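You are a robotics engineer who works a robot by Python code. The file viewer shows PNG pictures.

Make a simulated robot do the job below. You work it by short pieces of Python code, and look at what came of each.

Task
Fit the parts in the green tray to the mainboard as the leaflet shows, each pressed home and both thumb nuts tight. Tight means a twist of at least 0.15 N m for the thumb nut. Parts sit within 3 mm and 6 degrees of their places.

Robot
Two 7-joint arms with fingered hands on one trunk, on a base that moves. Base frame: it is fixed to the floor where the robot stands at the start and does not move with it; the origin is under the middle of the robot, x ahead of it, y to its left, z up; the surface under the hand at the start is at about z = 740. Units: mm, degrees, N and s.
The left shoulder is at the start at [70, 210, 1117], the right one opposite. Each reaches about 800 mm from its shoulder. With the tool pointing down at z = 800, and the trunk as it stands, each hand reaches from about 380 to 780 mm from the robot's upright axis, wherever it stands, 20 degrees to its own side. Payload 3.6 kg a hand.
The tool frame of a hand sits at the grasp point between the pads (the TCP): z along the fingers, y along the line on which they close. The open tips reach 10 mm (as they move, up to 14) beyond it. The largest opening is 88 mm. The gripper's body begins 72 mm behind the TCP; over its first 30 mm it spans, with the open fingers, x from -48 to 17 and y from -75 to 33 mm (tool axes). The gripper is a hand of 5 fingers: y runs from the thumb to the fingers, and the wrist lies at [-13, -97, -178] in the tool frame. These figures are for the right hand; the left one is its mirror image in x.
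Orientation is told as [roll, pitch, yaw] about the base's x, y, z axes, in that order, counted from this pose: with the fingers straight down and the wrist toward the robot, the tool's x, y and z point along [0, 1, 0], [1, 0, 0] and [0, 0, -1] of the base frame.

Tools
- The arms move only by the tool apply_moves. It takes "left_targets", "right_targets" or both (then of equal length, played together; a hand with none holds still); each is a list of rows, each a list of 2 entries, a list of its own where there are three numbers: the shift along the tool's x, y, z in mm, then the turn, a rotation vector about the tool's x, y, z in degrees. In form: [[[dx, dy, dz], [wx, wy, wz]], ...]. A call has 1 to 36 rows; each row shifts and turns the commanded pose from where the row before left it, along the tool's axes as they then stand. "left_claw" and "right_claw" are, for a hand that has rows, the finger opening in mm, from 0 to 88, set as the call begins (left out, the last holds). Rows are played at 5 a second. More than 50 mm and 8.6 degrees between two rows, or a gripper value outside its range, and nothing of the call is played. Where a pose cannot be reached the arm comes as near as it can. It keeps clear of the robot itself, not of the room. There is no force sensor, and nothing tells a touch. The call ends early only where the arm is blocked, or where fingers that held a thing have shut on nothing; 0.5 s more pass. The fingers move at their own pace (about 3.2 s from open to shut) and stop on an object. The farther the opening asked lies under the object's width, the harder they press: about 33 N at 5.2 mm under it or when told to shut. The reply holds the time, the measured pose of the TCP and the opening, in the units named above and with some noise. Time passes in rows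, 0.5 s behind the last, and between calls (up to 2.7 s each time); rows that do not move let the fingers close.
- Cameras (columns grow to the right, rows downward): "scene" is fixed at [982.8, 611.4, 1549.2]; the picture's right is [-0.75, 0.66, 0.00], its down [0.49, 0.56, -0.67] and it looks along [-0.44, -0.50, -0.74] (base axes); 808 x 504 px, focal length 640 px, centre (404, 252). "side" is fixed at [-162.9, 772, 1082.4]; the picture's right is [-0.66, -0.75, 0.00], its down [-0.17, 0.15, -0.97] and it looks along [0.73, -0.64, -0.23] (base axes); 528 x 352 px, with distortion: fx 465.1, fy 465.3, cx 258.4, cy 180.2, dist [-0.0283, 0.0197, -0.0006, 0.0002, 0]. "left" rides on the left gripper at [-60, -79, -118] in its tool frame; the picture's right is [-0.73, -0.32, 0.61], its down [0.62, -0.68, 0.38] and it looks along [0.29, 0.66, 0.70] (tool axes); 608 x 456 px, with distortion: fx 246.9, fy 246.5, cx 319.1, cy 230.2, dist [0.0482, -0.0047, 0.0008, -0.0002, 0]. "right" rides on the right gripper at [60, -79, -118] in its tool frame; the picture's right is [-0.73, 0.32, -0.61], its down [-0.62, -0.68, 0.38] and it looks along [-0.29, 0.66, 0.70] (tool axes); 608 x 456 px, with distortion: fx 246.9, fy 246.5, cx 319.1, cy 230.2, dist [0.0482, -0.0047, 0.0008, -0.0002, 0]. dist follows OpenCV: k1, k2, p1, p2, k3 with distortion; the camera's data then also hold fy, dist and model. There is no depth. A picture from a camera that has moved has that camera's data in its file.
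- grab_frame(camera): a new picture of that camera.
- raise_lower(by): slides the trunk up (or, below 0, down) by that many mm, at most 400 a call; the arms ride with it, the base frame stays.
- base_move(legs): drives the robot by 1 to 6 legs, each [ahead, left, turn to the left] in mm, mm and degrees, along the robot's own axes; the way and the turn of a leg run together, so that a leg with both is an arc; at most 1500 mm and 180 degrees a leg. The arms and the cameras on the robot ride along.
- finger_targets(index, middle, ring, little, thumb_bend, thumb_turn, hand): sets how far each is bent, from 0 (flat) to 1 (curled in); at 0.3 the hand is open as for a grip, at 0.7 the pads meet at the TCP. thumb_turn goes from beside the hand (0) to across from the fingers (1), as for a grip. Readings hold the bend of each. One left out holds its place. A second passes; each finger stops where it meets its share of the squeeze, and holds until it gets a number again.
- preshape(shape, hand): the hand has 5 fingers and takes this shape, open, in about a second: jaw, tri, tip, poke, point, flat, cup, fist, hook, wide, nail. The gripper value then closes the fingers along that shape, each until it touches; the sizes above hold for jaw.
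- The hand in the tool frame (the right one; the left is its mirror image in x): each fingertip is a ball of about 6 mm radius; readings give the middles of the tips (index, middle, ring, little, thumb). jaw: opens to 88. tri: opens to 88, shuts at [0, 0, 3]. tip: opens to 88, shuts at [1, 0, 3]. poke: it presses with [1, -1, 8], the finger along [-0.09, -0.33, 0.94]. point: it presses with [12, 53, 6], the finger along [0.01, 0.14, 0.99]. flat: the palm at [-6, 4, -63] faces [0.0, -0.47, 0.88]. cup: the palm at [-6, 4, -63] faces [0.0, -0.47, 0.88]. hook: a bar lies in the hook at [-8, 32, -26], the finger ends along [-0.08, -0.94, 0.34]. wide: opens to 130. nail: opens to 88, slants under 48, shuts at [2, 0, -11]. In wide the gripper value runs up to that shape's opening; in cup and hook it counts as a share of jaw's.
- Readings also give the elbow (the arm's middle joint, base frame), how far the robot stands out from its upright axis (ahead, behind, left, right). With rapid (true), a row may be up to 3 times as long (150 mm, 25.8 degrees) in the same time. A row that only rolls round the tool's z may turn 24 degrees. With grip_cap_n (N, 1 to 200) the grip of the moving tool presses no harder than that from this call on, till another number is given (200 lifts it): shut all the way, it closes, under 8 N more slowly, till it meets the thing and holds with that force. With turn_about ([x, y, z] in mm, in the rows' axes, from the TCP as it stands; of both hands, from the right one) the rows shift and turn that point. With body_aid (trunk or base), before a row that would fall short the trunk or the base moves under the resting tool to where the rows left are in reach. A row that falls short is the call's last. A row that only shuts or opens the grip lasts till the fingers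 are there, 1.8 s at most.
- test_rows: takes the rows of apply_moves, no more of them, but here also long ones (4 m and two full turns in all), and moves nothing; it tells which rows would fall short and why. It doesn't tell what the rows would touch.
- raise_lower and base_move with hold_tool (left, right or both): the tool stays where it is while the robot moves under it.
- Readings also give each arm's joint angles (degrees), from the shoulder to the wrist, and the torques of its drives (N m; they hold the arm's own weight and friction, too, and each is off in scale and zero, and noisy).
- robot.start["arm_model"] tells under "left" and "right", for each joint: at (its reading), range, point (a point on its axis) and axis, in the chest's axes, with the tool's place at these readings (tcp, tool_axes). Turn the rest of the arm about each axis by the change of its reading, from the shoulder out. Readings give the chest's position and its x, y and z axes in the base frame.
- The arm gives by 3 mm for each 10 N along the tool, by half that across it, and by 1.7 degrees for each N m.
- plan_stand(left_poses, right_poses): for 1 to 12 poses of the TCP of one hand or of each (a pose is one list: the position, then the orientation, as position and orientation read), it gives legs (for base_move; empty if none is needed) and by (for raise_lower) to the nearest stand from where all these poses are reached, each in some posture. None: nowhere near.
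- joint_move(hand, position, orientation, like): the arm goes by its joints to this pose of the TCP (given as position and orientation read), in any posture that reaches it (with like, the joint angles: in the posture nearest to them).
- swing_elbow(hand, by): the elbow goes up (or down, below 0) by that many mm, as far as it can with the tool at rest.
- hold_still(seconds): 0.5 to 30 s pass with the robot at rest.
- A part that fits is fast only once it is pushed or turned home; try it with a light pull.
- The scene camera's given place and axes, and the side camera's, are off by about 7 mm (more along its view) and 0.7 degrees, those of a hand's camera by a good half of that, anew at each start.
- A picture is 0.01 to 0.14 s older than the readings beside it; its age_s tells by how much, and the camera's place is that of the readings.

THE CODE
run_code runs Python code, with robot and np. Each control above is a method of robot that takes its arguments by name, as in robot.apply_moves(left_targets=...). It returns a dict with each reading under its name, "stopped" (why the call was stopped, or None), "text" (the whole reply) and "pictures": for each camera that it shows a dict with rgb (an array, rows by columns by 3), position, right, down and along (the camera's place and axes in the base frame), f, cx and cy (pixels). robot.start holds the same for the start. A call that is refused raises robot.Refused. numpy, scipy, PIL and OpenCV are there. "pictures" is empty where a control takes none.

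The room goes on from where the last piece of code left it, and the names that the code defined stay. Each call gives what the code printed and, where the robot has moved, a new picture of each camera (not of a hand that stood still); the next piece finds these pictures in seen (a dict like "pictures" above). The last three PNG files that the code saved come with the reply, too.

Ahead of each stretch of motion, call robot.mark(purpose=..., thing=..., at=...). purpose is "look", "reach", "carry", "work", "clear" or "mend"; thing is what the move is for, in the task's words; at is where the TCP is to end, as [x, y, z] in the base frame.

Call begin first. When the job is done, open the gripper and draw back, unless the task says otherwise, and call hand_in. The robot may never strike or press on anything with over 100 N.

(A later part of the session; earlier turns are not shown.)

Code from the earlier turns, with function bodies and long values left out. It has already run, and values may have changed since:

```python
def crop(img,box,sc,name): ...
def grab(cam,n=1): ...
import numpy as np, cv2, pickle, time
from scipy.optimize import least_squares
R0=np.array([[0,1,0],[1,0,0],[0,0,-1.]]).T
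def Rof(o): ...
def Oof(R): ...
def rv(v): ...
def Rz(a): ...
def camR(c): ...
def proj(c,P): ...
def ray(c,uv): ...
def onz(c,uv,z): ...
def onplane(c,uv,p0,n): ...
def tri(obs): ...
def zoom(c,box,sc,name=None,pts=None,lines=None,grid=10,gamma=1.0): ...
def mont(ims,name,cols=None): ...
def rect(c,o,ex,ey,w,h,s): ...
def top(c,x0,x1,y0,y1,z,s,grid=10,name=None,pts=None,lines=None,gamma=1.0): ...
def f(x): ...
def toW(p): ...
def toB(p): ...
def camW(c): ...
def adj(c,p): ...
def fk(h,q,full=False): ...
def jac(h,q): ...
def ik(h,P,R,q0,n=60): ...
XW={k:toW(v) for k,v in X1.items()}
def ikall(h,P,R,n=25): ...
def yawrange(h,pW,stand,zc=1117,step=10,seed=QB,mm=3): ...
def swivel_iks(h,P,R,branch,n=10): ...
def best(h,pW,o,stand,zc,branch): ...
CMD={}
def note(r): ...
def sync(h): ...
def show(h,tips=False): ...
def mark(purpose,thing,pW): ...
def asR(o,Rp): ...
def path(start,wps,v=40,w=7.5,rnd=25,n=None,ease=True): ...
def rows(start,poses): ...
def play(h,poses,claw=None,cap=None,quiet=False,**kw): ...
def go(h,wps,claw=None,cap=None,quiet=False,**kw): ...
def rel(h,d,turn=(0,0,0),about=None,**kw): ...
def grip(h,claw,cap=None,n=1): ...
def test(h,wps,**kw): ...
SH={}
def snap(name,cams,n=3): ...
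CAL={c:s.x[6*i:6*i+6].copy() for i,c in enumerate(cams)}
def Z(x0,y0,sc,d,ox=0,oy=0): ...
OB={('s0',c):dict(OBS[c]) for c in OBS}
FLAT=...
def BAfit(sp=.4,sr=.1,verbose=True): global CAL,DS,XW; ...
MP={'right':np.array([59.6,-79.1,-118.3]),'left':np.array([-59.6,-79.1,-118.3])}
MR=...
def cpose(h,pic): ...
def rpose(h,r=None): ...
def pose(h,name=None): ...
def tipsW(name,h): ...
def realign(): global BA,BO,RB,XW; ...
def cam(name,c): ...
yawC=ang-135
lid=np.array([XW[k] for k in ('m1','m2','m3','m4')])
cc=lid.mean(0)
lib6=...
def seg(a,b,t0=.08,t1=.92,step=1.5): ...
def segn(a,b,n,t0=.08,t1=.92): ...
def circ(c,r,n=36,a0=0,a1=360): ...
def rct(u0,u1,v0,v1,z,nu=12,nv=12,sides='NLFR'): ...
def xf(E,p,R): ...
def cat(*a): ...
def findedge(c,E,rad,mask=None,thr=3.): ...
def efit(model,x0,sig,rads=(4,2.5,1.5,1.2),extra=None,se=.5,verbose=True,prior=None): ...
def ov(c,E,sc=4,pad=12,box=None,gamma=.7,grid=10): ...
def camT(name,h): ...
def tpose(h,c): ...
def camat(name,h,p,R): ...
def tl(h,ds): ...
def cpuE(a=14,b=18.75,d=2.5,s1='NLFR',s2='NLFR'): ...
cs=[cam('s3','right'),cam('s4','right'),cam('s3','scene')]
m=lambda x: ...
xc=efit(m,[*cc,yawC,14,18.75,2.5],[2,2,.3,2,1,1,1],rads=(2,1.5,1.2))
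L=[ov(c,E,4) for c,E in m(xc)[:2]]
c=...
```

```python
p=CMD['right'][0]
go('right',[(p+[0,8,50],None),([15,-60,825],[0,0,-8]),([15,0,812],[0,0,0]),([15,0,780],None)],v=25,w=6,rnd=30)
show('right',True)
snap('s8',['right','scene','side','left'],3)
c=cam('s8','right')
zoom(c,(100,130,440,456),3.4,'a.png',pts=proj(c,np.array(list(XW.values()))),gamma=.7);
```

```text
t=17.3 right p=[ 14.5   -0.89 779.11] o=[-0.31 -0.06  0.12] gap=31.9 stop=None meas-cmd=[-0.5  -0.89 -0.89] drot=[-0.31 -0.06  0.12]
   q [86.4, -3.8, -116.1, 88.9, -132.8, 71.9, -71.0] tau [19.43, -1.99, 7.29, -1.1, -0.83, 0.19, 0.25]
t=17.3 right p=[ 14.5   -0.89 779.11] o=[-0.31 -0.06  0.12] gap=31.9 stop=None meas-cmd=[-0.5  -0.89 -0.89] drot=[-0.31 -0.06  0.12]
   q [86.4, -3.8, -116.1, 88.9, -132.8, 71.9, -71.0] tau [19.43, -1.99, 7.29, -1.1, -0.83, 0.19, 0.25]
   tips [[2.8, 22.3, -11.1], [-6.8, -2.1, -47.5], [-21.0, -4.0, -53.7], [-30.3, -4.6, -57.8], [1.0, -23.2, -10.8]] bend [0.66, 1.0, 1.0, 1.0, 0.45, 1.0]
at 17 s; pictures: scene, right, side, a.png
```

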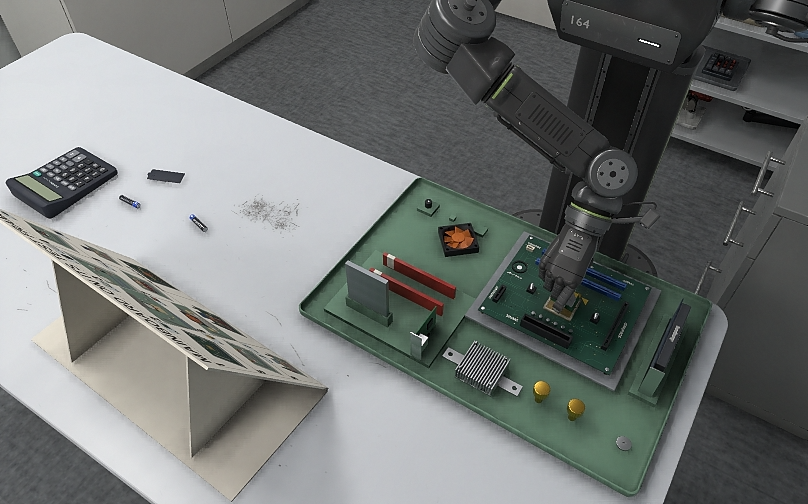

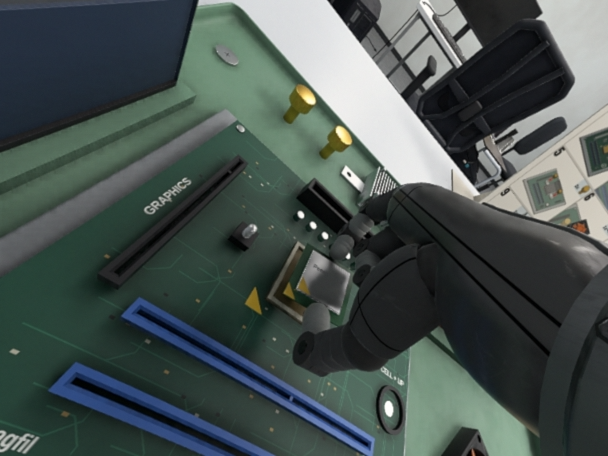

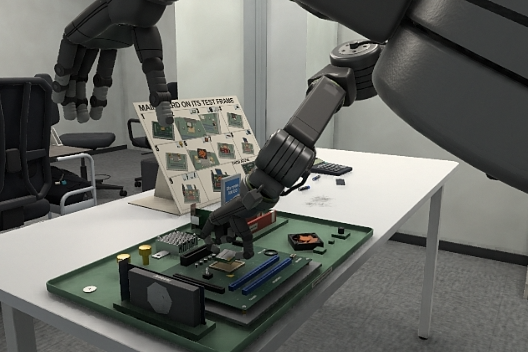

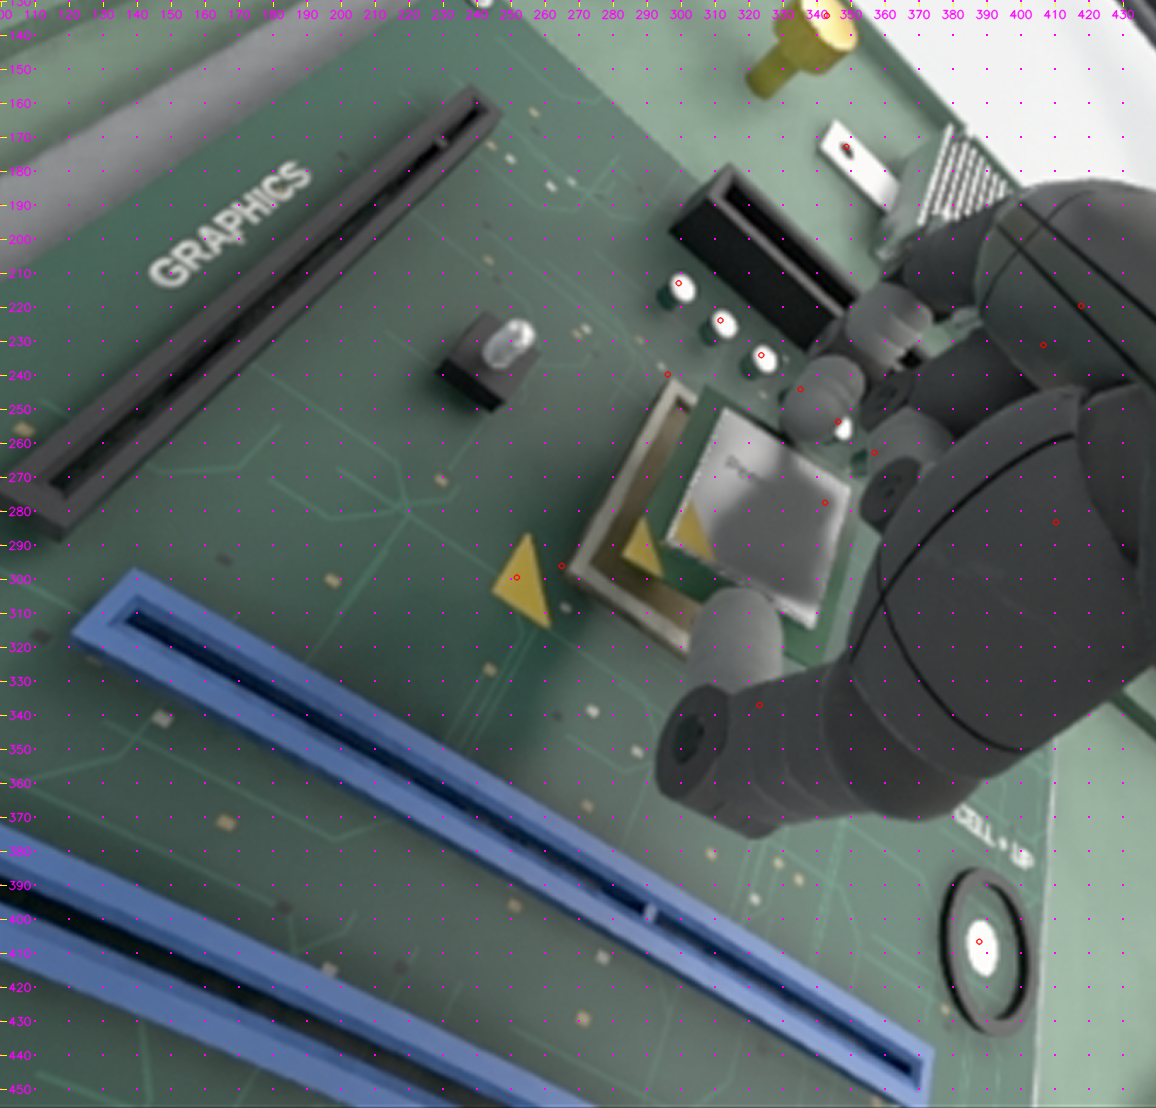

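```python
OB['s8','right']=Z(100,130,3.4,dict(c6=(682,288),c5=(724,325),c4=(765,359),kFL=(673,378),kNL=(565,572),tri=(523.3,584.7),cell=(982,948),hL=(848,150),aFL=(135,567),aNL=(71,633),aFR=(935,1051),gFL=(472,84),gFR=(503,112),gNR=(60,529),vFL=(731,163),vNL=(707,198),stL=(520,335)))
OB['s0','left'].update(Z(375,190,4.5,dict(aFL=(442,742),aNL=(471,769),aFR=(814,344),aNR=(852,364),bFL=(537,822),bNL=(569,852),bFR=(940,404),bNR=(983,426),gFL=(133,527),gFR=(147,514),vNL=(183,388),vFL=(160,368),vFR=(305,198),vNR=(334,213),stL=(304,541),stR=(541,274),nFL=(455,120),nFR=(468,101),nNR=(579,149),nNL=(563,169),zFL=(961,351),zFR=(1001,312),zNR=(1041,330),zNL=(1000,372))))
OB['s0','scene'].update(Z(465,225,6,dict(aFL=(931,437),aNL=(940,418),aFR=(423,213),aNR=(434,196),bFL=(961,376),bNL=(970,357),bFR=(461,157),bNR=(472,140),vFR=(330,571),vNR=(352,536),vNL=(646,668),vFL=(627,707),stL=(789,535),stR=(404,355),gFR=(817,728),gFL=(846,740),gNL=(984,466),gNR=(958,455))))
OB['s0','side'].update(Z(140,230,7,dict(aFL=(618,390),aNL=(642,398),bFL=(714,418),bNL=(739,427),stL=(472,268),stR=(731,123),vFL=(281,184),vNL=(319,196),vNR=(518,96),vFR=(480,89),gNL=(575,418),gNR=(595,408))))
OB['s1','right'].update(Z(0,150,3.6,dict(vFL=(387,475),vNL=(341,518),vFR=(629,609),vNR=(597,652),gFL=(99,467),gFR=(132,487),nFL=(718,743),nFR=(738,754),nNR=(668,868),nNL=(647,855),stL=(43,694),stR=(489,881))))
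OB['s1','left'].update(Z(390,40,4.5,dict(vFL=(573,443),vNL=(607,462),vFR=(841,250),vNR=(882,263),gFL=(497,610),gFR=(520,592),gNR=(824,777),gNL=(793,797),aFL=(859,759),aNL=(891,778),stL=(735,587))))
FLAT+=[[a+k for a in 'ab' for k in ('FL','NL','FR','NR')],['stL','stR']]+[[a+k for k in ('FL','NL','FR','NR')] for a in 'gvn']
BAfit(.5,.12); realign()
for a in 'kabgvn': print(a,[np.round(XW[a+k],1).tolist() for k in ('FL','NL','FR','NR')])
print({k:np.round(XW[k],1).tolist() for k in ('stL','stR','cell','tri','c1','c6','sFL','hL','hR','coin','nutA','nutB','beep','wN','wF','f1','f2','f4')})
zb=XW['tri'][2]
mont([top(cam('s8','right'),-95,95,-110,110,zb,3,gamma=.7),top(cam('s1','right'),-95,95,-110,110,zb,3,gamma=.7)],'a.png')
```

```text
cost 241.35031846304742 dof 424
[[ 2.45  0.93 -5.86 -0.69 -0.1  -0.23]
 [ 1.42 -2.06  1.95  0.07 -0.14 -0.2 ]
 [ 2.7  -1.52 -0.9  -0.6  -0.35 -0.24]
 [-3.18 -2.73  1.51  0.33  0.15  0.1 ]]
sd [[0.64 0.59 0.85 0.13 0.13 0.1 ]
 [0.39 0.38 0.51 0.1  0.1  0.09]] [0.5  0.4  0.55]
{('s0', 'left'): array([-0.35,  0.  , -0.58, -0.03, -0.04,  0.02]), ('s0', 'right'): array([-0.06,  0.19,  0.06,  0.02,  0.05, -0.1 ]), ('s1', 'right'): array([ 0.44, -0.43,  0.12,  0.01,  0.01,  0.05]), ('s1', 'left'): array([ 0.22, -0.89,  0.47,  0.06, -0.07, -0.05]), ('s2', 'right'): array([ 0.27, -0.77,  0.23,  0.09,  0.07,  0.09]), ('s3', 'right'): array([ 0.27,  0.44,  0.01, -0.11, -0.03,  0.05]), ('s4', 'right'): array([-0.04,  1.01, -0.21, -0.08, -0.02, -0.03]), ('s8', 'right'): array([-1.06, -0.28, -0.  ,  0.08, -0.01, -0.06])}
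{('s0', 'scene'): 0.32, ('s0', 'left'): 0.31, ('s0', 'side'): 0.26, ('s0', 'right'): 0.21, ('s1', 'right'): 0.41, ('s1', 'left'): 0.3, ('s2', 'right'): 0.2, ('s3', 'right'): 0.19, ('s4', 'right'): 0.19, ('s8', 'right'): 0.27, ('s2', 'right', 'right'): [[0.6, -0.2], [-1.0, 1.6]], ('s2', 'scene', 'right'): [[0.2, -0.2], [0.0, -0.5]], ('s2', 'side', 'right'): [[-0.8, 0.5]], ('s0', 'right', 'right'): [[0.8, -1.2], [-0.1, -0.9], [-0.9, 0.2]], ('s0', 'left', 'left'): [[-0.7, 1.4], [0.3, 0.4], [1.3, 0.3]], ('s1', 'side', 'left'): [[0.1, 0.1], [0.1, 0.1], [-1.3, -0.0]], ('s0', 'side', 'left'): [[0.1, -0.1], [-1.3, 0.1]], ('s1', 'side', 'right'): [[0.7, -0.2], [-0.2, -0.0]], ('s1', 'scene', 'right'): [[-0.7, -1.4]]}
16.651979124365038 [403.89 326.93   0.  ]
k [[36.8, 22.1, 768.2], [-7.7, 22.3, 768.1], [37.0, -22.5, 768.2], [-7.5, -22.2, 768.1]]
a [[-38.2, 70.0, 772.1], [-46.4, 70.0, 772.1], [-38.5, -70.5, 772.1], [-46.4, -70.0, 772.1]]
b [[-62.7, 69.8, 772.1], [-70.2, 70.1, 772.1], [-62.8, -70.2, 772.1], [-70.4, -70.0, 772.1]]
g [[58.0, 85.6, 771.4], [-38.5, 85.6, 771.4], [57.9, 78.3, 771.4], [-38.3, 78.4, 771.4]]
v [[84.0, 38.0, 780.0], [70.7, 38.2, 779.9], [83.2, -38.2, 779.9], [71.0, -38.2, 779.9]]
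n [[65.6, -86.3, 768.8], [33.3, -86.5, 768.8], [65.8, -93.7, 768.8], [33.0, -93.8, 768.8]]
{'stL': [15.2, 51.8, 779.4], 'stR': [15.1, -52.4, 779.5], 'cell': [-18.5, -88.1, 764.5], 'tri': [-11.7, 26.4, 764.4], 'c1': [56.1, -30.0, 769.8], 'c6': [56.0, 30.2, 769.8], 'sFL': [86.3, 99.2, 765.5], 'hL': [173.7, -0.5, 748.6], 'hR': [173.4, -104.4, 748.6], 'coin': [169.0, 158.1, 748.2], 'nutA': [170.1, 34.7, 776.7], 'nutB': [169.9, 84.8, 776.7], 'beep': [-70.1, -289.8, 763.9], 'wN': [84.6, -266.4, 779.5], 'wF': [122.6, -266.4, 779.5], 'f1': [6.0, -207.2, 759.0], 'f2': [-29.8, -239.9, 759.0], 'f4': [-26.1, -170.9, 759.0]}
at 17 s; pictures: a.png
```

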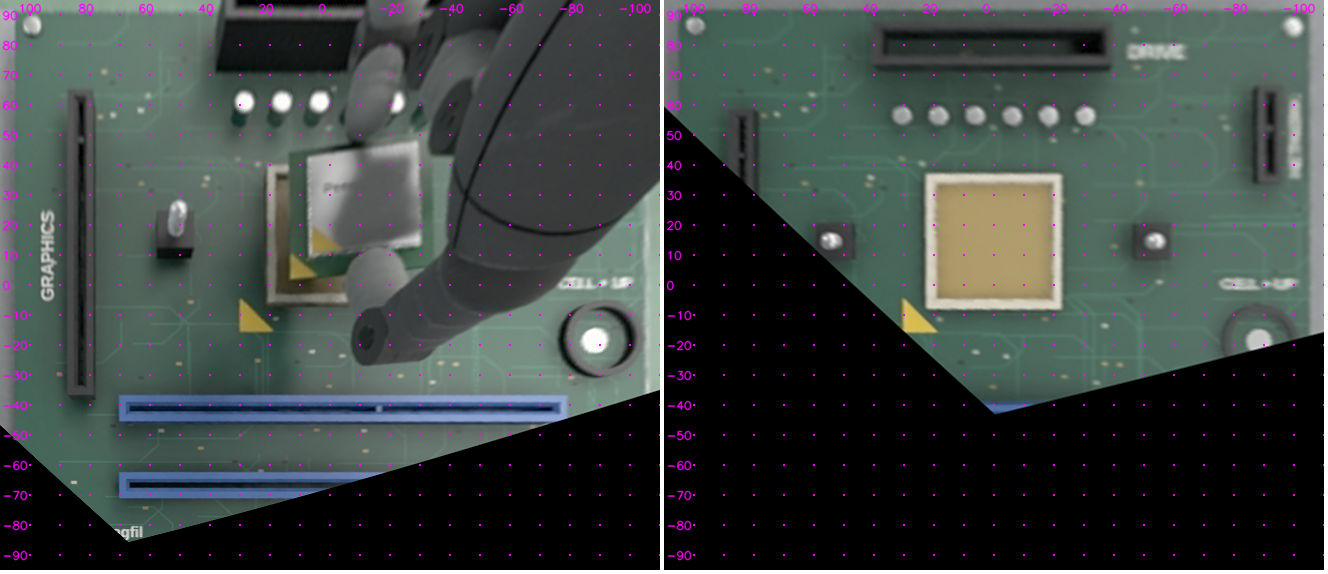

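```python
mont([zoom(cam('s8','right'),(260,232,360,335),7,gamma=.7),zoom(cam('s8','side'),(203,238,255,278),12,gamma=.7),zoom(cam('s8','scene'),(540,280,592,325),11,gamma=.7),zoom(cam('s8','left'),(555,115,608,175),8,gamma=.7)],'a.png',2)
```

```text
at 17 s; pictures: a.png
```

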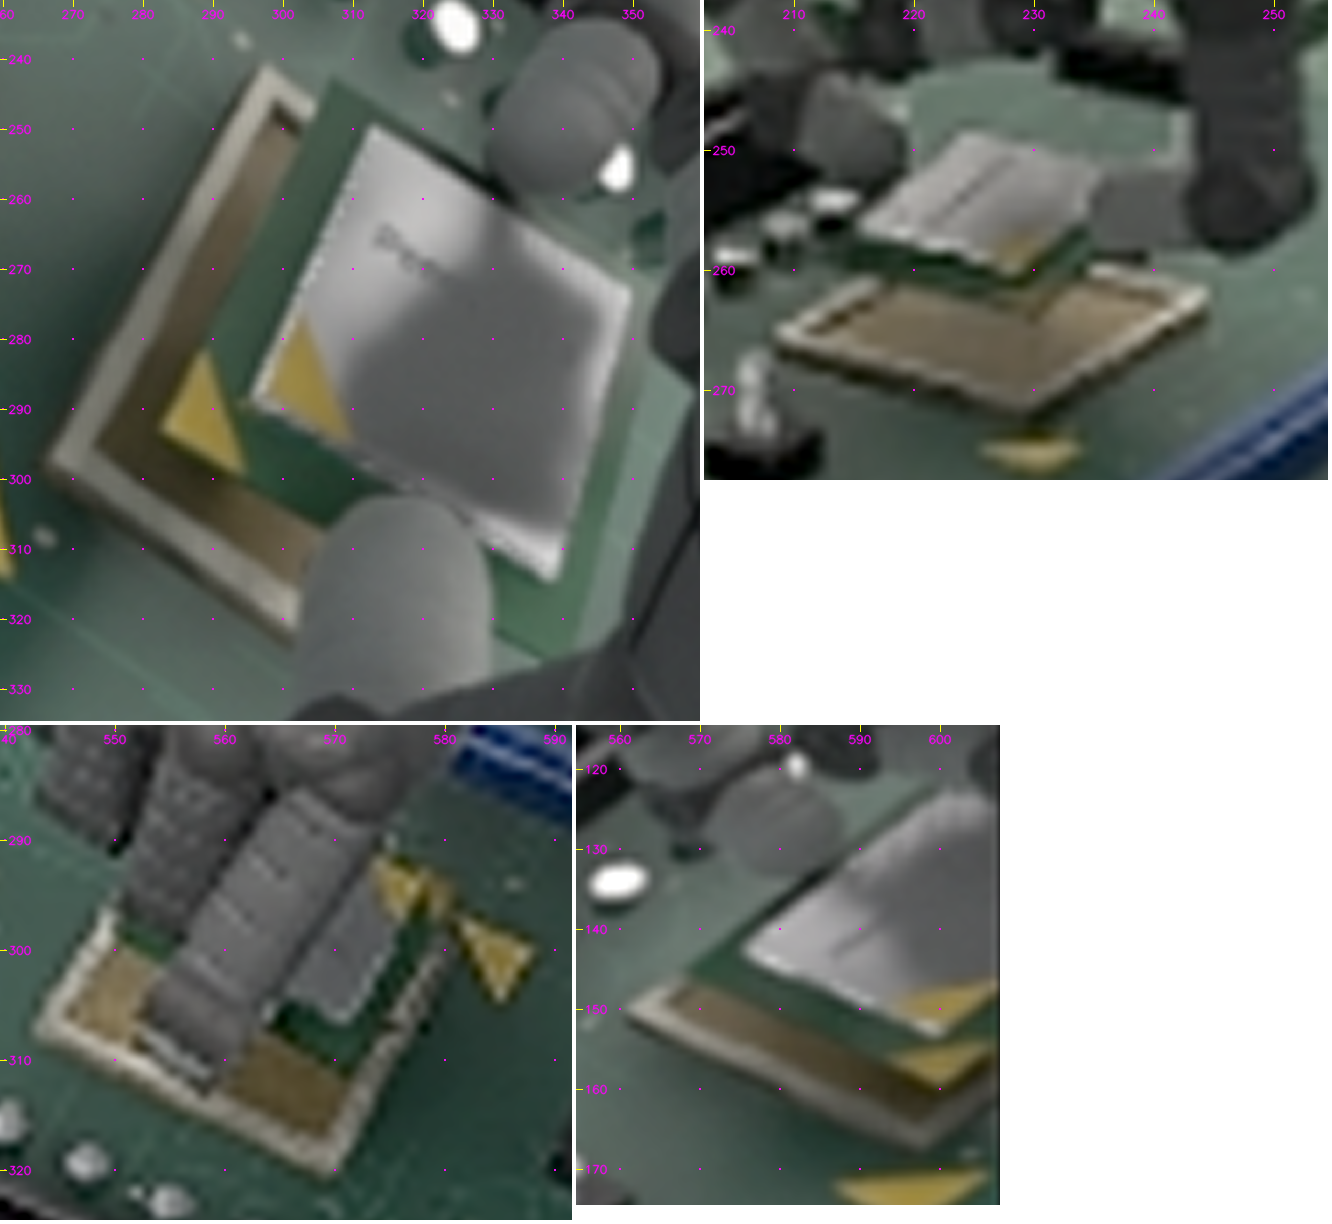

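```python
def pfit(model,obs,x0,sig,verbose=True):
    def f(x):
        R=rv(x[3:6]); return np.concatenate([(proj(c,np.array([model[k] for k in o])@R.T+x[:3])-np.array(list(o.values()))).ravel()/.35 for c,o in obs]+[(x-np.array(x0))/np.array(sig)])
    s=least_squares(f,np.array(x0,float),loss='soft_l1'); x=s.x
    if verbose: print('pose',x,'sd',np.sqrt(np.diag(np.linalg.inv(s.jac.T@s.jac))),'res',(s.fun[:-6]*.35).round(1))
    return x
CPU={}
for k,(a,b) in dict(NL=(-1,1),FL=(1,1),FR=(1,-1),NR=(-1,-1)).items(): CPU['l'+k]=(14.05*a,14.05*b,0); CPU['s'+k]=(18.75*a,18.75*b,-3)
cl=dict(cam('s1','left')); cl['rgb']=SH['s8']['left']['rgb']
obs=[(cam('s8','right'),Z(260,232,7,dict(lNL=(248,399),lFL=(371,124),lFR=(632,292),lNR=(556,581),sNL=(160,430),sFL=(333,76)))),
(cam('s8','side'),Z(203,238,12,dict(lFL=(853,228),lFR=(965,127),lNL=(1020,272),sNL=(1036,318)),704)),
(cam('s8','scene'),Z(540,280,11,dict(lFL=(345,1026),lNL=(423,880),sFL=(354,1081),sNL=(455,879)),0,725)),
(cl,Z(555,115,8,dict(lFL=(740,950),lNL=(938,1038),lFR=(952,783),sFL=(668,973),sNL=(937,1090)),576,725))]
x=pfit(CPU,obs,[14,0,788,0,0,0],[5,5,5,10,10,10]); x1=pfit(CPU,obs[:1],[14,0,788,0,0,0],[5,5,5,10,10,10])
p,R=tpose('right',cam('s8','right')); print(p,Oof(R))
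for k,uv in Z(260,232,7,dict(iFL=(277,101),iNL=(91,447),oFL=(266,63),oNL=(47,455),flo=(275,121))).items(): print(k,onz(cam('s8','right'),uv,768.15))
```

```text
pose [ 12.55   2.12 786.8  -11.3    0.05   0.39] sd [0.18 0.16 0.3  0.84 0.6  0.32] res [ 0.2 -0.3  0.3  0.4  0.5 -0.  -0.4 -0.4 -0.5  0.3 -0.2 -0.1  0.   0.1  0.4  0.1  0.   0.  -0.4 -0.1 -0.  -0.2  0.1  0.4 -0.  -0.3  0.3  1.  -0.   0.1  0.1
 -0.4 -0.6  0.7  1.4 -0.1  0.3 -0.5]
pose [ 12.15   2.38 787.36 -10.15   0.94   0.61] sd [0.51 0.41 0.75 0.92 0.89 0.41] res [ 0.6 -0.3  0.2  0.3  0.2  0.1 -0.2 -0.2 -0.2  0.3 -0.4 -0.2]
[ 13.71   0.52 778.62] [-0.32 -0.1   0.25]
iFL [ 34.39  19.28 768.15]
iNL [ -4.58  19.59 768.15]
oFL [ 37.11  22.08 768.15]
oNL [ -7.2   22.53 768.15]
flo [ 32.38  18.52 768.15]
at 17 s; pictures: none, as the robot has not moved
```

```python
def correct(h,pcur,Rcur,ptg,Rtg=np.eye(3),tp=None,**kw):
    "move so that a held part at (pcur,Rcur) gets to (ptg,Rtg); tp: true tool pose now"
    if tp is not None: CMD[h]=tp
    p,R=CMD[h]; Q=Rtg@Rcur.T
    return go(h,[(np.array(ptg,float)+Q@(p-pcur),Q@R)],**kw)
correct('right',x[:3],rv([-11,.3,.45]),[14.8,-.05,775.5],tp=(p,R),v=4,w=3)
snap('s9',['right','scene','side','left'],3)
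cl['rgb']=SH['s9']['left']['rgb']
c=cam('s9','right')
mont([zoom(c,(260,232,360,335),7,gamma=.7),zoom(cam('s9','side'),(203,238,255,278),12,gamma=.7),zoom(cam('s9','scene'),(540,280,592,325),11,gamma=.7),zoom(cl,(555,115,608,175),8,gamma=.7)],'a.png',2)
```

```text
t=19.0 right p=[ 14.99  -1.13 766.12] o=[10.91 -0.55 -0.18] gap=31.9 stop=None meas-cmd=[-1.   -1.05 -1.05] drot=[ 0.23 -0.16  0.08]
   q [81.8, 2.9, -114.4, 93.0, -143.4, 65.3, -64.0] tau [19.74, -1.44, 7.23, -0.03, -0.77, 0.01, 0.22]
at 19 s; pictures: scene, right, side, a.png
```

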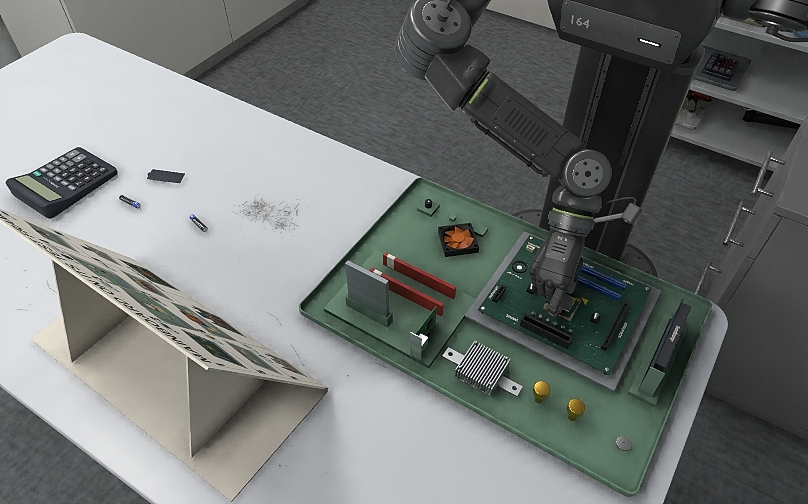

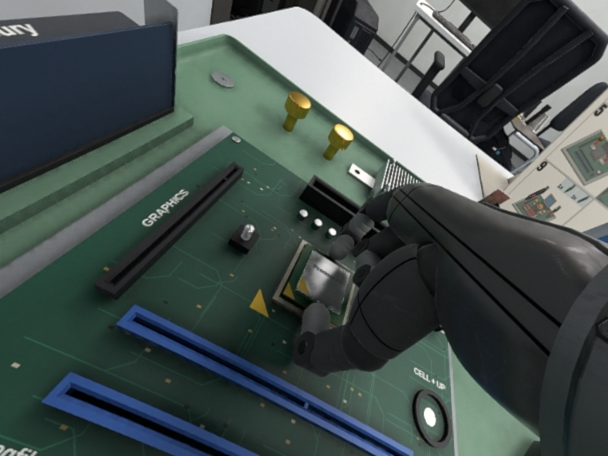

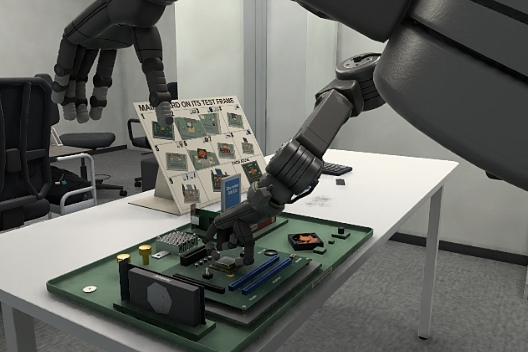

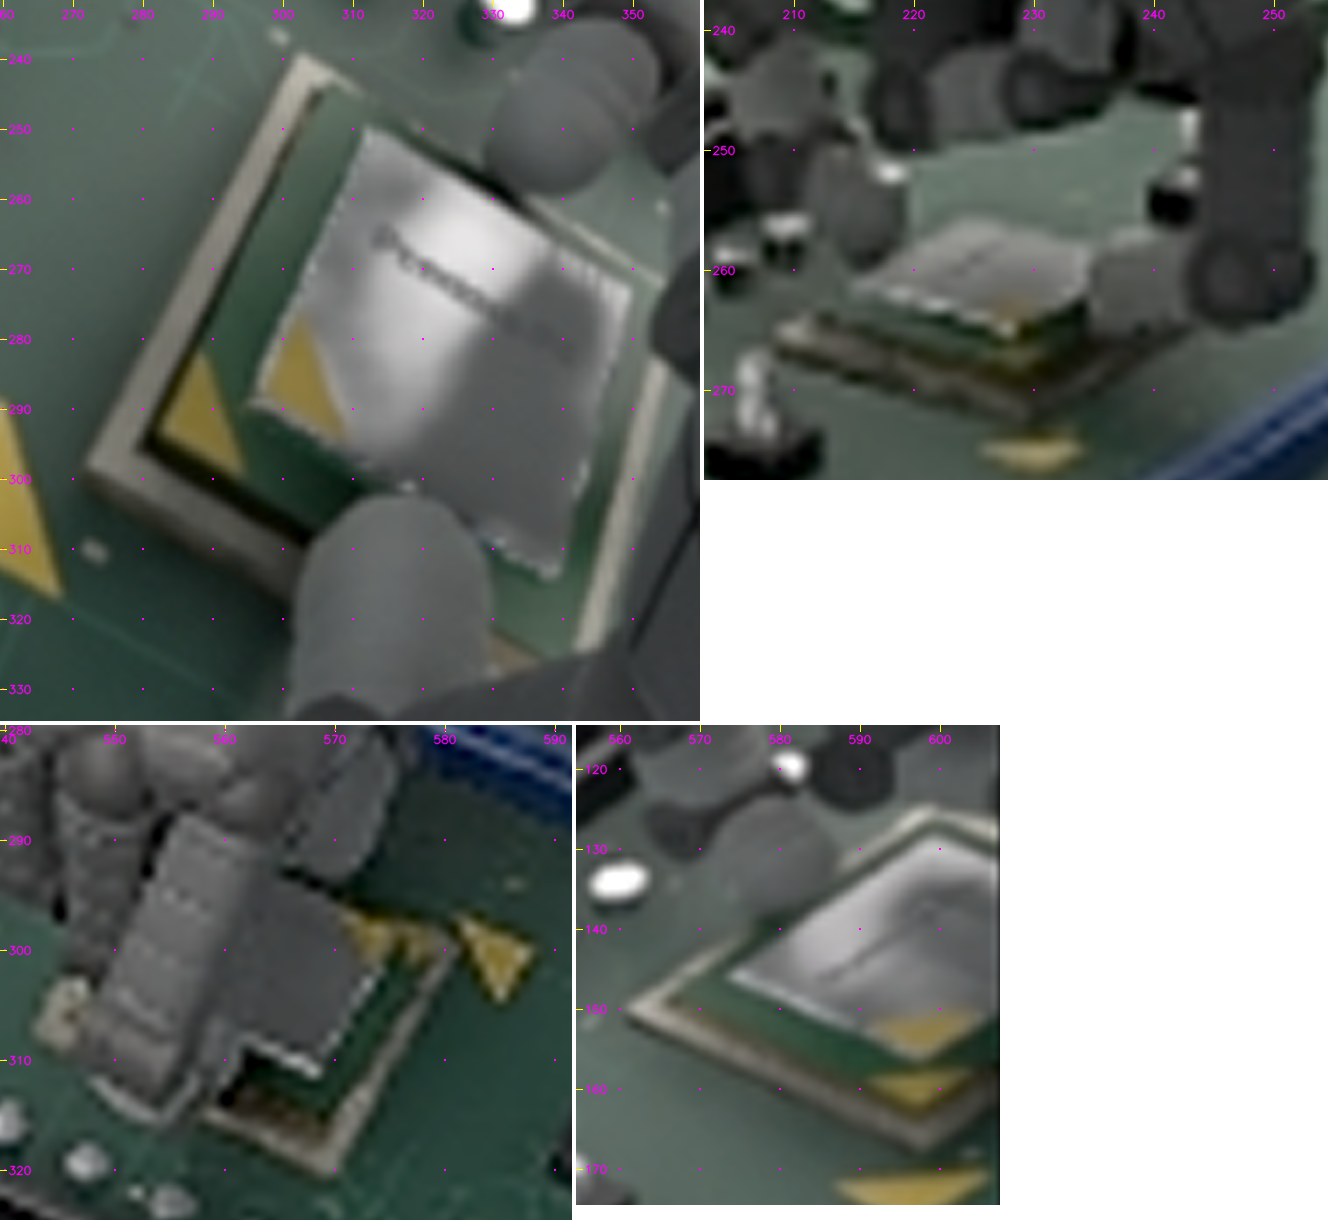

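```python
lib7=r'''
def boxsel(c,b,p=np.zeros(3),R=np.eye(3),minw=3.,vert=False,bottom=True):
    "which edges of box b=(u0,u1,v0,v1,z0,z1) show cleanly"
    u0,u1,v0,v1,z0,z1=b; o=(c['position']-p)@R; out=[]
    F=dict(N=((u0,v1),(u0,v0),o[0]<u0),R=((u0,v0),(u1,v0),o[1]<v0),F=((u1,v0),(u1,v1),o[0]>u1),L=((u1,v1),(u0,v1),o[1]>v1))
    for k,(a,bb,vis) in F.items():
        q=proj(c,np.array([[*a,z1],[*bb,z1],[(a[0]+bb[0])/2,(a[1]+bb[1])/2,z0]])@R.T+p); t=q[1]-q[0]; L=np.linalg.norm(t); w=abs(t[0]*(q[2]-q[0])[1]-t[1]*(q[2]-q[0])[0])/L
        n=int(np.clip(L/4,2,24))
        if not vis or w>minw: out.append((k,1,n))
        if vis and (bottom or w<=minw): out.append((k,0,n))
    return out
def boxE(b,sel): return np.concatenate([rct(*b[:4],b[5] if t else b[4],n,n,k) for k,t,n in sel])
def hidden(c,P,boxes):
    o=c['position']; h=np.zeros(len(P),bool)
    for b in boxes:
        lo=np.array(b[0::2])-.6; hi=np.array(b[1::2])+.6; d=o-P; d[np.abs(d)<1e-9]=1e-9
        t0=(lo-P)/d; t1=(hi-P)/d; tn=np.minimum(t0,t1).max(1); tf=np.maximum(t0,t1).min(1); h|=(tn<tf)&(tn>0)&(tn<1)
    return h
def handmask(h,extra=None):
    m=np.zeros((456,608),np.uint8)
    P=np.array([[326,225],[365,188],[420,176],[608,222],[608,456],[520,456],[440,345],[390,378],[315,398],[288,378],[294,310],[322,290]],float)
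    if h=='left': P=np.stack([640-P[:,0],P[:,1]-8],1); P[3:5,0]=0; P[4:6,1]=456
    cv2.fillPoly(m,[P.astype(np.int32)],1)
    for e in extra or []: cv2.fillPoly(m,[cv2.convexHull(np.array(e,np.float32)).astype(np.int32)],1)
    return cv2.dilate(m,np.ones((7,7),np.uint8))>0
def boardE(c,use=None):
    E=[]
    for k,b in BX.items():
        if use is None or k in use: E.append(boxE(b,boxsel(c,b)))
    for k,e in XE.items():
        if use is None or k in use: E.append(e)
    E=np.concatenate(E); return E[~hidden(c,E[:,0],list(BX.values())+list(OCC.values()))]
LOC={}
def locate(name,h,extra=None,use=None,rads=(6,3.5,2,1.3),verbose=True,c0=None):
    c0=c0 or camW(adj(SH[name][h],CAL[h])); c0['mask']=handmask(h,extra); E=boardE(c0,use)
    x=efit(lambda x:[(adj(c0,x),E)],np.zeros(6),[.8,.8,.8,.15,.15,.15],rads=rads,verbose=verbose)
    c=adj(c0,x); LOC[name,h]=c; c['E']=E
    p,R=tpose(h,c)
    if verbose: print('  true tool',p,Oof(R),'true-cmd',p-SH[name]['cmd'][h][0])
    return c
def cam(name,c):
    if (name,c) in LOC: return LOC[name,c]
    q=adj(SH[name][c],CAL[c])
    if (name,c) in DS: q=adj(q,DS[name,c])
    return camW(q)
'''
open('lib7.py','w').write(lib7); exec(lib7)
zb=764.4
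BX=dict(sock=[-7.4,37.0,-22.3,22.2,zb,768.15],ra=[-46.4,-38.3,-70.2,70.0,zb,772.1],rb=[-70.4,-62.4,-70.2,70,zb,772.1],gs=[-38.4,58,78.3,85.6,zb,771.4],ds=[70.8,83.7,-38.2,38.1,zb,779.9],ns=[33.2,65.7,-93.7,-86.4,zb,768.8])
tv=np.array([onz(cam('s8','right'),uv,zb) for uv in Z(100,130,3.4,dict(a=(528,532),b=(491,592),c=(551,630))).values()]); print(tv)
XE=dict(tri=cat(*[segn(tv[i],tv[(i+1)%3],5,.2,.8) for i in range(3)]),caps=cat(*[circ([56.05,v,769.8],3.05,8) for v in (-30,-18,-6,6,18,30)]),cell=circ(XW['cell'],4.2,16))
OCC={}
cpum=[[280,293],[306,240],[354,270],[343,330]]
c8=locate('s8','right',[cpum]); c9=locate('s9','right',[cpum])
mont([ov(c9,c9['E'],2.4,box=(30,150,470,456),grid=0)],'a.png')
obs=[(c9,Z(260,232,7,dict(lNL=(246,399),lFL=(367,125),lFR=(632,291),lNR=(557,578),sNL=(157,430)))),
(cam('s9','side'),Z(203,238,12,dict(lFL=(846,285),lFR=(965,216),lNL=(1018,332),sNL=(1030,372)),704)),
(cam('s9','scene'),Z(540,280,11,dict(lFL=(320,1072),sNL=(441,932)),0,725)),
(cl,Z(555,115,8,dict(lFL=(724,974),lNL=(918,1060),lFR=(928,836),sFL=(661,1002),sNL=(918,1108)),576,725))]
x=pfit(CPU,obs,[14,0,776,0,0,0],[5,5,5,10,10,10]); x1=pfit(CPU,obs[:1],[14,0,x[2],0,0,0],[5,5,.1,1,1,10])
```

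```text
[[ -4.33  30.11 764.4 ]
 [-15.62  30.21 764.4 ]
 [-15.35  18.56 764.4 ]]
x [-0.98 -0.16 -0.05  0.11 -0.06 -0.07] 
  sd [0.29 0.16 0.08 0.06 0.09 0.05] [(213, 427, 0.14)]
  true tool [ 13.65   0.52 778.61] [-0.28 -0.08  0.28] true-cmd [-1.35  0.52 -1.39]
x [0.64 0.03 0.56 0.14 0.02 0.11] 
  sd [0.31 0.24 0.09 0.09 0.1  0.07] [(188, 465, 0.2)]
  true tool [ 15.84  -1.58 766.12] [11.02 -0.69 -0.2 ] true-cmd [-0.15 -1.51 -1.06]
pose [ 15.27  -1.11 773.83  -1.02   0.21   0.96] sd [0.28 0.23 0.42 1.34 1.02 0.55] res [-0.1 -0.7 -0.7 -0.2 -0.6 -1.3 -0.7 -1.7 -0.5  0.1  0.5  0.3  0.3  0.2  0.1 -0.  -0.1  0.  -1.6  0.2 -1.9  0.5  1.5 -0.4  1.8 -0.9  0.8 -0.5  1.5 -1.3  1.4
 -0.7]
pose [ 14.88  -1.58 773.85  -0.19   0.     0.29] sd [0.15 0.13 0.1  0.75 0.7  0.38] res [ 0.3 -0.2  0.2  0.5 -0.1 -0.  -0.7 -0.3 -0.1  0.4]
at 19 s; pictures: a.png
```

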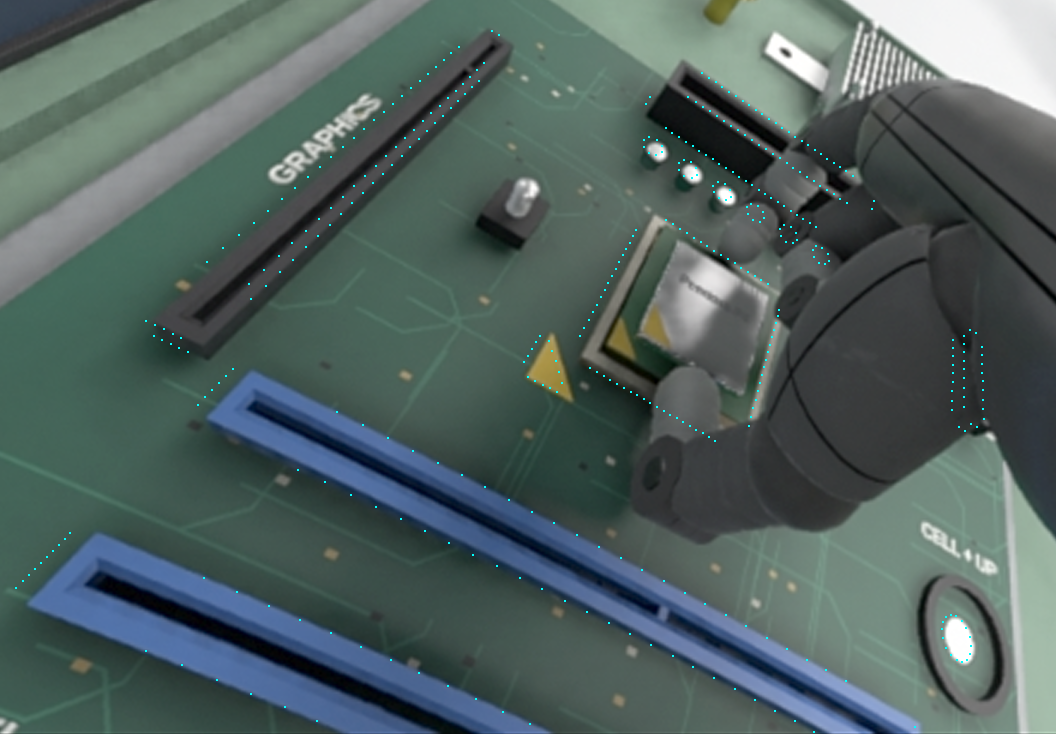

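```python
lib8=r'''
def gradimg(c,s=1.):
    im=cv2.GaussianBlur((c['rgb']/255.).astype(np.float32)**.7*255,(0,0),s)
    return cv2.Sobel(im,cv2.CV_32F,1,0)/8,cv2.Sobel(im,cv2.CV_32F,0,1)/8
def escore(c,G,E,clip=10):
    uv=proj(c,E[:,0]); t=proj(c,E[:,0]+.05*E[:,1])-uv; t/=np.linalg.norm(t,axis=1,keepdims=True)
    H,W=G[0].shape[:2]; q=np.nan_to_num(uv,nan=-9).clip(-9,9999).astype(np.float32)[None]
    gx=cv2.remap(G[0],q[...,0],q[...,1],cv2.INTER_LINEAR)[0]; gy=cv2.remap(G[1],q[...,0],q[...,1],cv2.INTER_LINEAR)[0]
    g=np.sqrt(((-t[:,1:2]*gx+t[:,0:1]*gy)**2).mean(1)); g=g/(g+clip)
    if 'mask' in c: g=g*~c['mask'][q[0,:,1].clip(0,H-1).astype(int),q[0,:,0].clip(0,W-1).astype(int)]
    return np.nansum(g)
def coarse(c,E,r=5,dz=(-2,-1,0,1,2),st=.8):
    G=gradimg(c); a=np.arange(-r,r+.01,st)
    return np.array(max(((u,v,z) for u in a for v in a for z in dz),key=lambda d:escore(c,G,E+np.array([d,[0,0,0]]))))
def locate(name,h,extra=None,use=None,rads=(3,2,1.3),verbose=True,E=None):
    c0=camW(adj(SH[name][h],CAL[h])); c0['mask']=handmask(h,extra)
    if E is None: E=boardE(c0,use)
    E=E[((E[:,0]-c0['position'])@c0['along'])>.5*np.linalg.norm(E[:,0]-c0['position'],axis=1)]
    d=coarse(c0,E)
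    x=efit(lambda x:[(adj(c0,x),E)],[*(-d@camR(c0)),0,0,0],[2,2,2,.4,.4,.4],rads=rads,verbose=verbose,prior=np.zeros(6))
    c=adj(c0,x); LOC[name,h]=c; c['E']=E
    p,R=tpose(h,c)
    if verbose: print('  true tool',p,Oof(R),'true-cmd',p-SH[name]['cmd'][h][0],'true-cam',p-pose(h,name)[0],'true-read',p-rpose(h,SH[name]['st'])[0])
    return c
'''
open('lib8.py','w').write(lib8); exec(lib8)
c8=locate('s8','right',[cpum]); c9=locate('s9','right',[cpum])
mont([ov(c9,c9['E'],2.4,box=(30,150,470,456),grid=0)],'a.png')
obs[0]=(c9,obs[0][1])
x=pfit(CPU,obs,[14,0,776,0,0,0],[5,5,5,10,10,10]); x1=pfit(CPU,obs[:1],[14,0,x[2],0,0,0],[5,5,.1,1,1,10])
```

```text
x [-1.2  -0.1  -0.04  0.13  0.01 -0.09] 
  sd [0.39 0.18 0.08 0.07 0.13 0.05] [(214, 427, 0.14)]
  true tool [ 13.65   0.53 778.58] [-0.34 -0.14  0.29] true-cmd [-1.35  0.53 -1.42] true-cam [-0.04  1.08 -0.54] true-read [-1.46  1.01 -0.22]
x [-1.18 -1.64 -0.32  0.04  0.13 -0.02] 
  sd [0.38 0.17 0.07 0.07 0.12 0.06] [(227, 465, 0.16)]
  true tool [ 15.72   0.54 766.85] [10.82 -0.65 -0.2 ] true-cmd [-0.27  0.61 -0.33] true-cam [0.72 1.67 0.72] true-read [-0.94  1.06  0.25]
pose [ 14.58   0.82 775.11  -0.81   0.32   0.42] sd [0.19 0.15 0.3  0.79 0.79 0.33] res [ 0.2 -0.4 -0.   0.2  0.  -0.4 -0.5 -0.6 -0.3  0.3  0.1  0.   0.1  0.  -0.4 -0.3 -0.7 -0.2 -0.1 -0.1 -0.3  0.3  0.5  0.3  0.5 -0.1  0.   0.3  0.5 -0.7  0.
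  0.1]
pose [ 14.45   0.72 775.12  -0.13   0.24   0.37] sd [0.15 0.13 0.1  0.72 0.68 0.38] res [ 0.4 -0.2  0.2  0.3 -0.  -0.1 -0.5 -0.2 -0.2  0.4]
at 19 s; pictures: a.png
```

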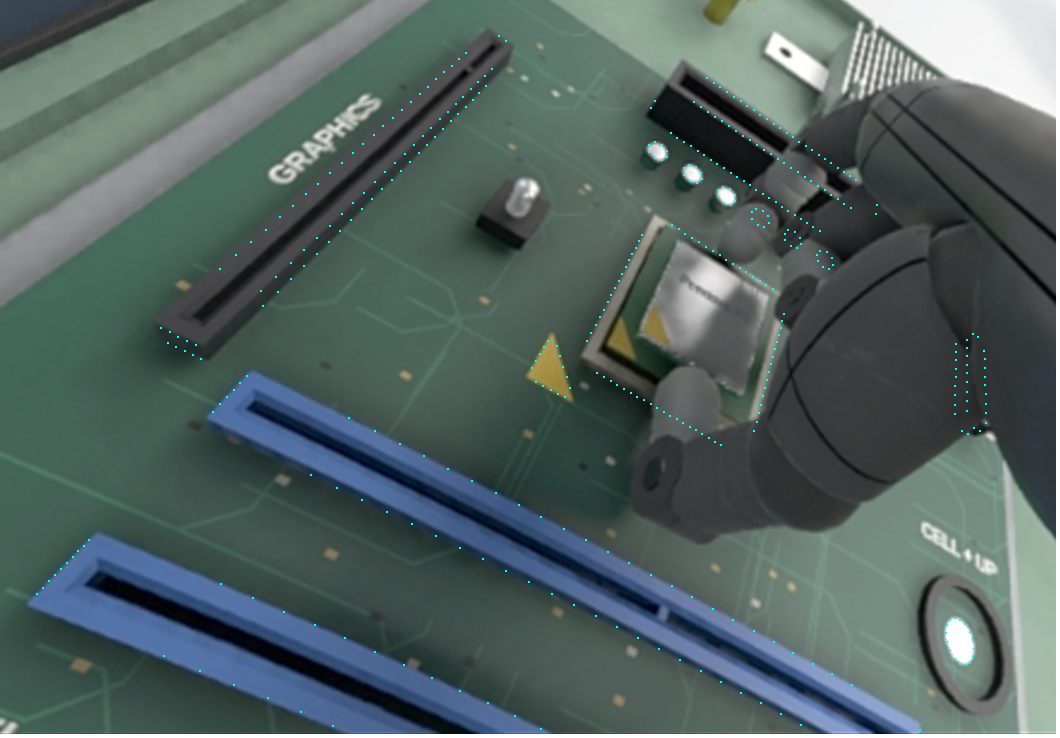

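```python
CMD['right']=tpose('right',c9); p,R=CMD['right']; R=rv([.5,-.2,-.4])@R
play('right',[(p+[.3,-.8,-1],R),(p+[.3,-.8,-2],R),(p+[.3,-.8,-3.2],R),(p+[.3,-.8,-4.3],R)])
snap('s10',['right','scene','side','left'],3); show('right',True)
c=locate('s10','right',[cpum]); cl['rgb']=SH['s10']['left']['rgb']
def cpuview(n,c,z):
    E=xf(cpuE(14.05,18.75,3),[14.85,-.05,z],np.eye(3)); cl['rgb']=SH[n]['left']['rgb']
    mont([ov(c,E,5),ov(cam(n,'side'),E,8,pad=6),ov(cam(n,'scene'),E,8,pad=8),ov(cl,E,7,pad=8)],'a.png',4)
cpuview('s10',c,771.5)
```

```text
t=20.0 right p=[ 14.75   0.02 763.76] o=[11.2  -0.84 -0.68] gap=32.1 stop=None meas-cmd=[-1.27  0.28  1.21] drot=[-0.12  0.01 -0.07]
   q [81.3, 2.9, -114.6, 92.9, -144.3, 65.5, -63.1] tau [18.29, -1.97, 6.53, -0.34, -0.66, -0.05, 0.15]
t=20.0 right p=[ 14.75   0.02 763.76] o=[11.2  -0.84 -0.68] gap=32.1 stop=None meas-cmd=[-1.27  0.28  1.21] drot=[-0.12  0.01 -0.07]
   q [81.3, 2.9, -114.6, 92.9, -144.3, 65.5, -63.1] tau [18.29, -1.97, 6.53, -0.34, -0.66, -0.05, 0.15]
   tips [[1.9, 21.4, -11.9], [-6.8, -2.1, -47.5], [-21.0, -4.0, -53.7], [-30.3, -4.6, -57.8], [1.0, -23.2, -10.8]] bend [0.65, 1.0, 1.0, 1.0, 0.45, 1.0]
x [ 0.1  -0.8   0.28  0.07  0.16 -0.05] 
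  sd [0.37 0.16 0.07 0.07 0.12 0.06] [(224, 487, 0.15)]
  true tool [ 15.8    0.04 764.28] [11.09 -0.98 -0.69] true-cmd [-0.22  0.3   1.73] true-cam [1.05 0.02 0.52] true-read [-0.18  2.13  0.58]
at 20 s; pictures: scene, side, a.png
```

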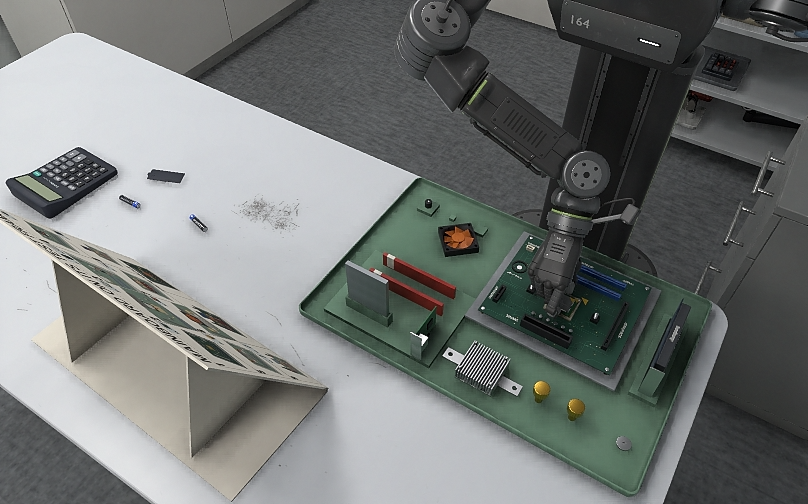

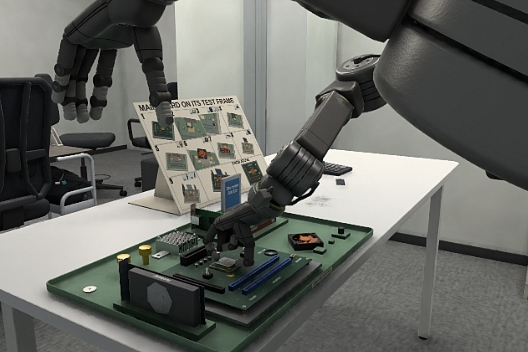

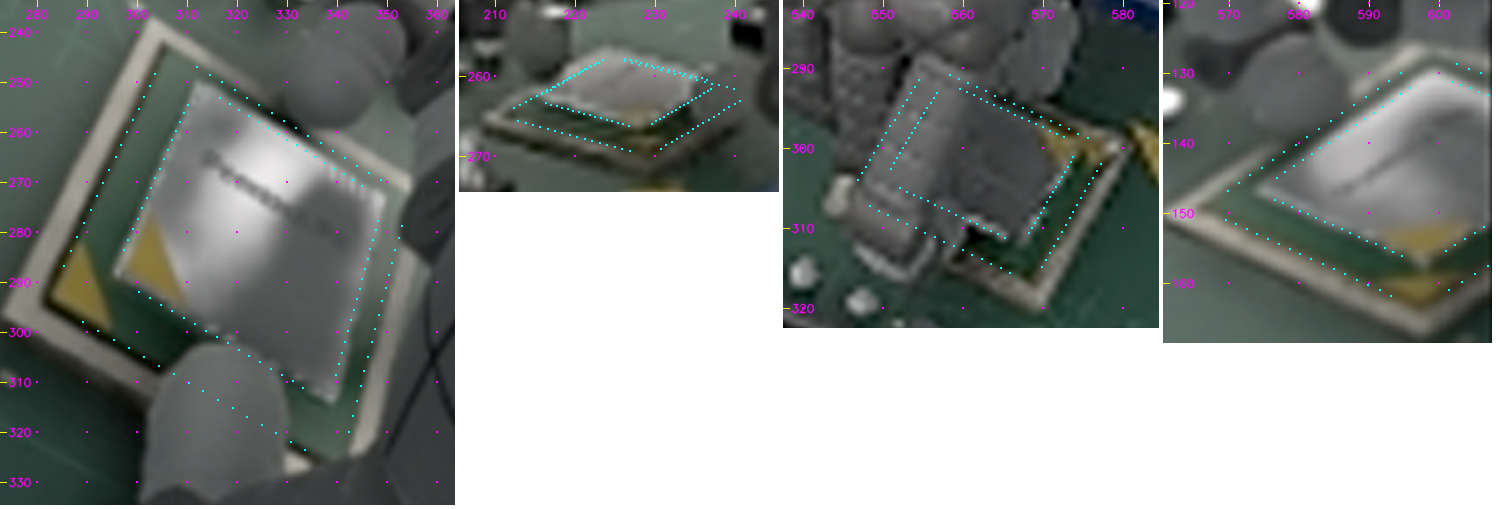

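```python
mark('clear','processor',CMD['right'][0]+[0,0,12])
p,R=CMD['right']
play('right',[(p+[0,0,.4],R),(p+[0,0,.8],R),(p+[0,0,1.2],R),(p+[0,0,1.6],R),(p+[0,0,2],R),(p+[0,0,6],rv([-4,0,0])@R),(p+[0,0,12],rv([-10,0,0])@R)],claw=44)
snap('s11',['right','scene','side','left'],3)
c=locate('s11','right')
cpuview('s11',c,770.6)
```

```text
t=22.9 right p=[ 15.6   -3.4  776.26] o=[ 1.33 -0.73 -0.56] gap=43.5 stop=None meas-cmd=[-0.42 -3.14  1.71] drot=[ 0.01  0.21 -0.11]
   q [83.3, -1.8, -113.4, 89.5, -137.0, 73.4, -71.1] tau [19.31, -1.93, 7.51, -0.4, -0.79, 0.22, 0.16]
   tips [[1.4, 28.2, -10.0], [-6.7, -3.5, -40.1], [-21.0, -6.1, -45.6], [-30.5, -6.4, -52.1], [1.1, -29.6, -11.4]] bend [0.57, 0.93, 0.95, 0.96, 0.38, 1.0]
x [-2.52 -1.17 -0.43  0.14  0.09 -0.02] 
  sd [0.38 0.18 0.07 0.07 0.12 0.05] [(229, 439, 0.14)]
  true tool [ 15.71  -0.7  775.79] [ 1.3  -0.88 -0.5 ] true-cmd [-0.31 -0.44  1.25] true-cam [ 0.11  2.71 -0.47] true-read [-0.09  1.66  0.79]
at 23 s; pictures: scene, right, side, a.png
```

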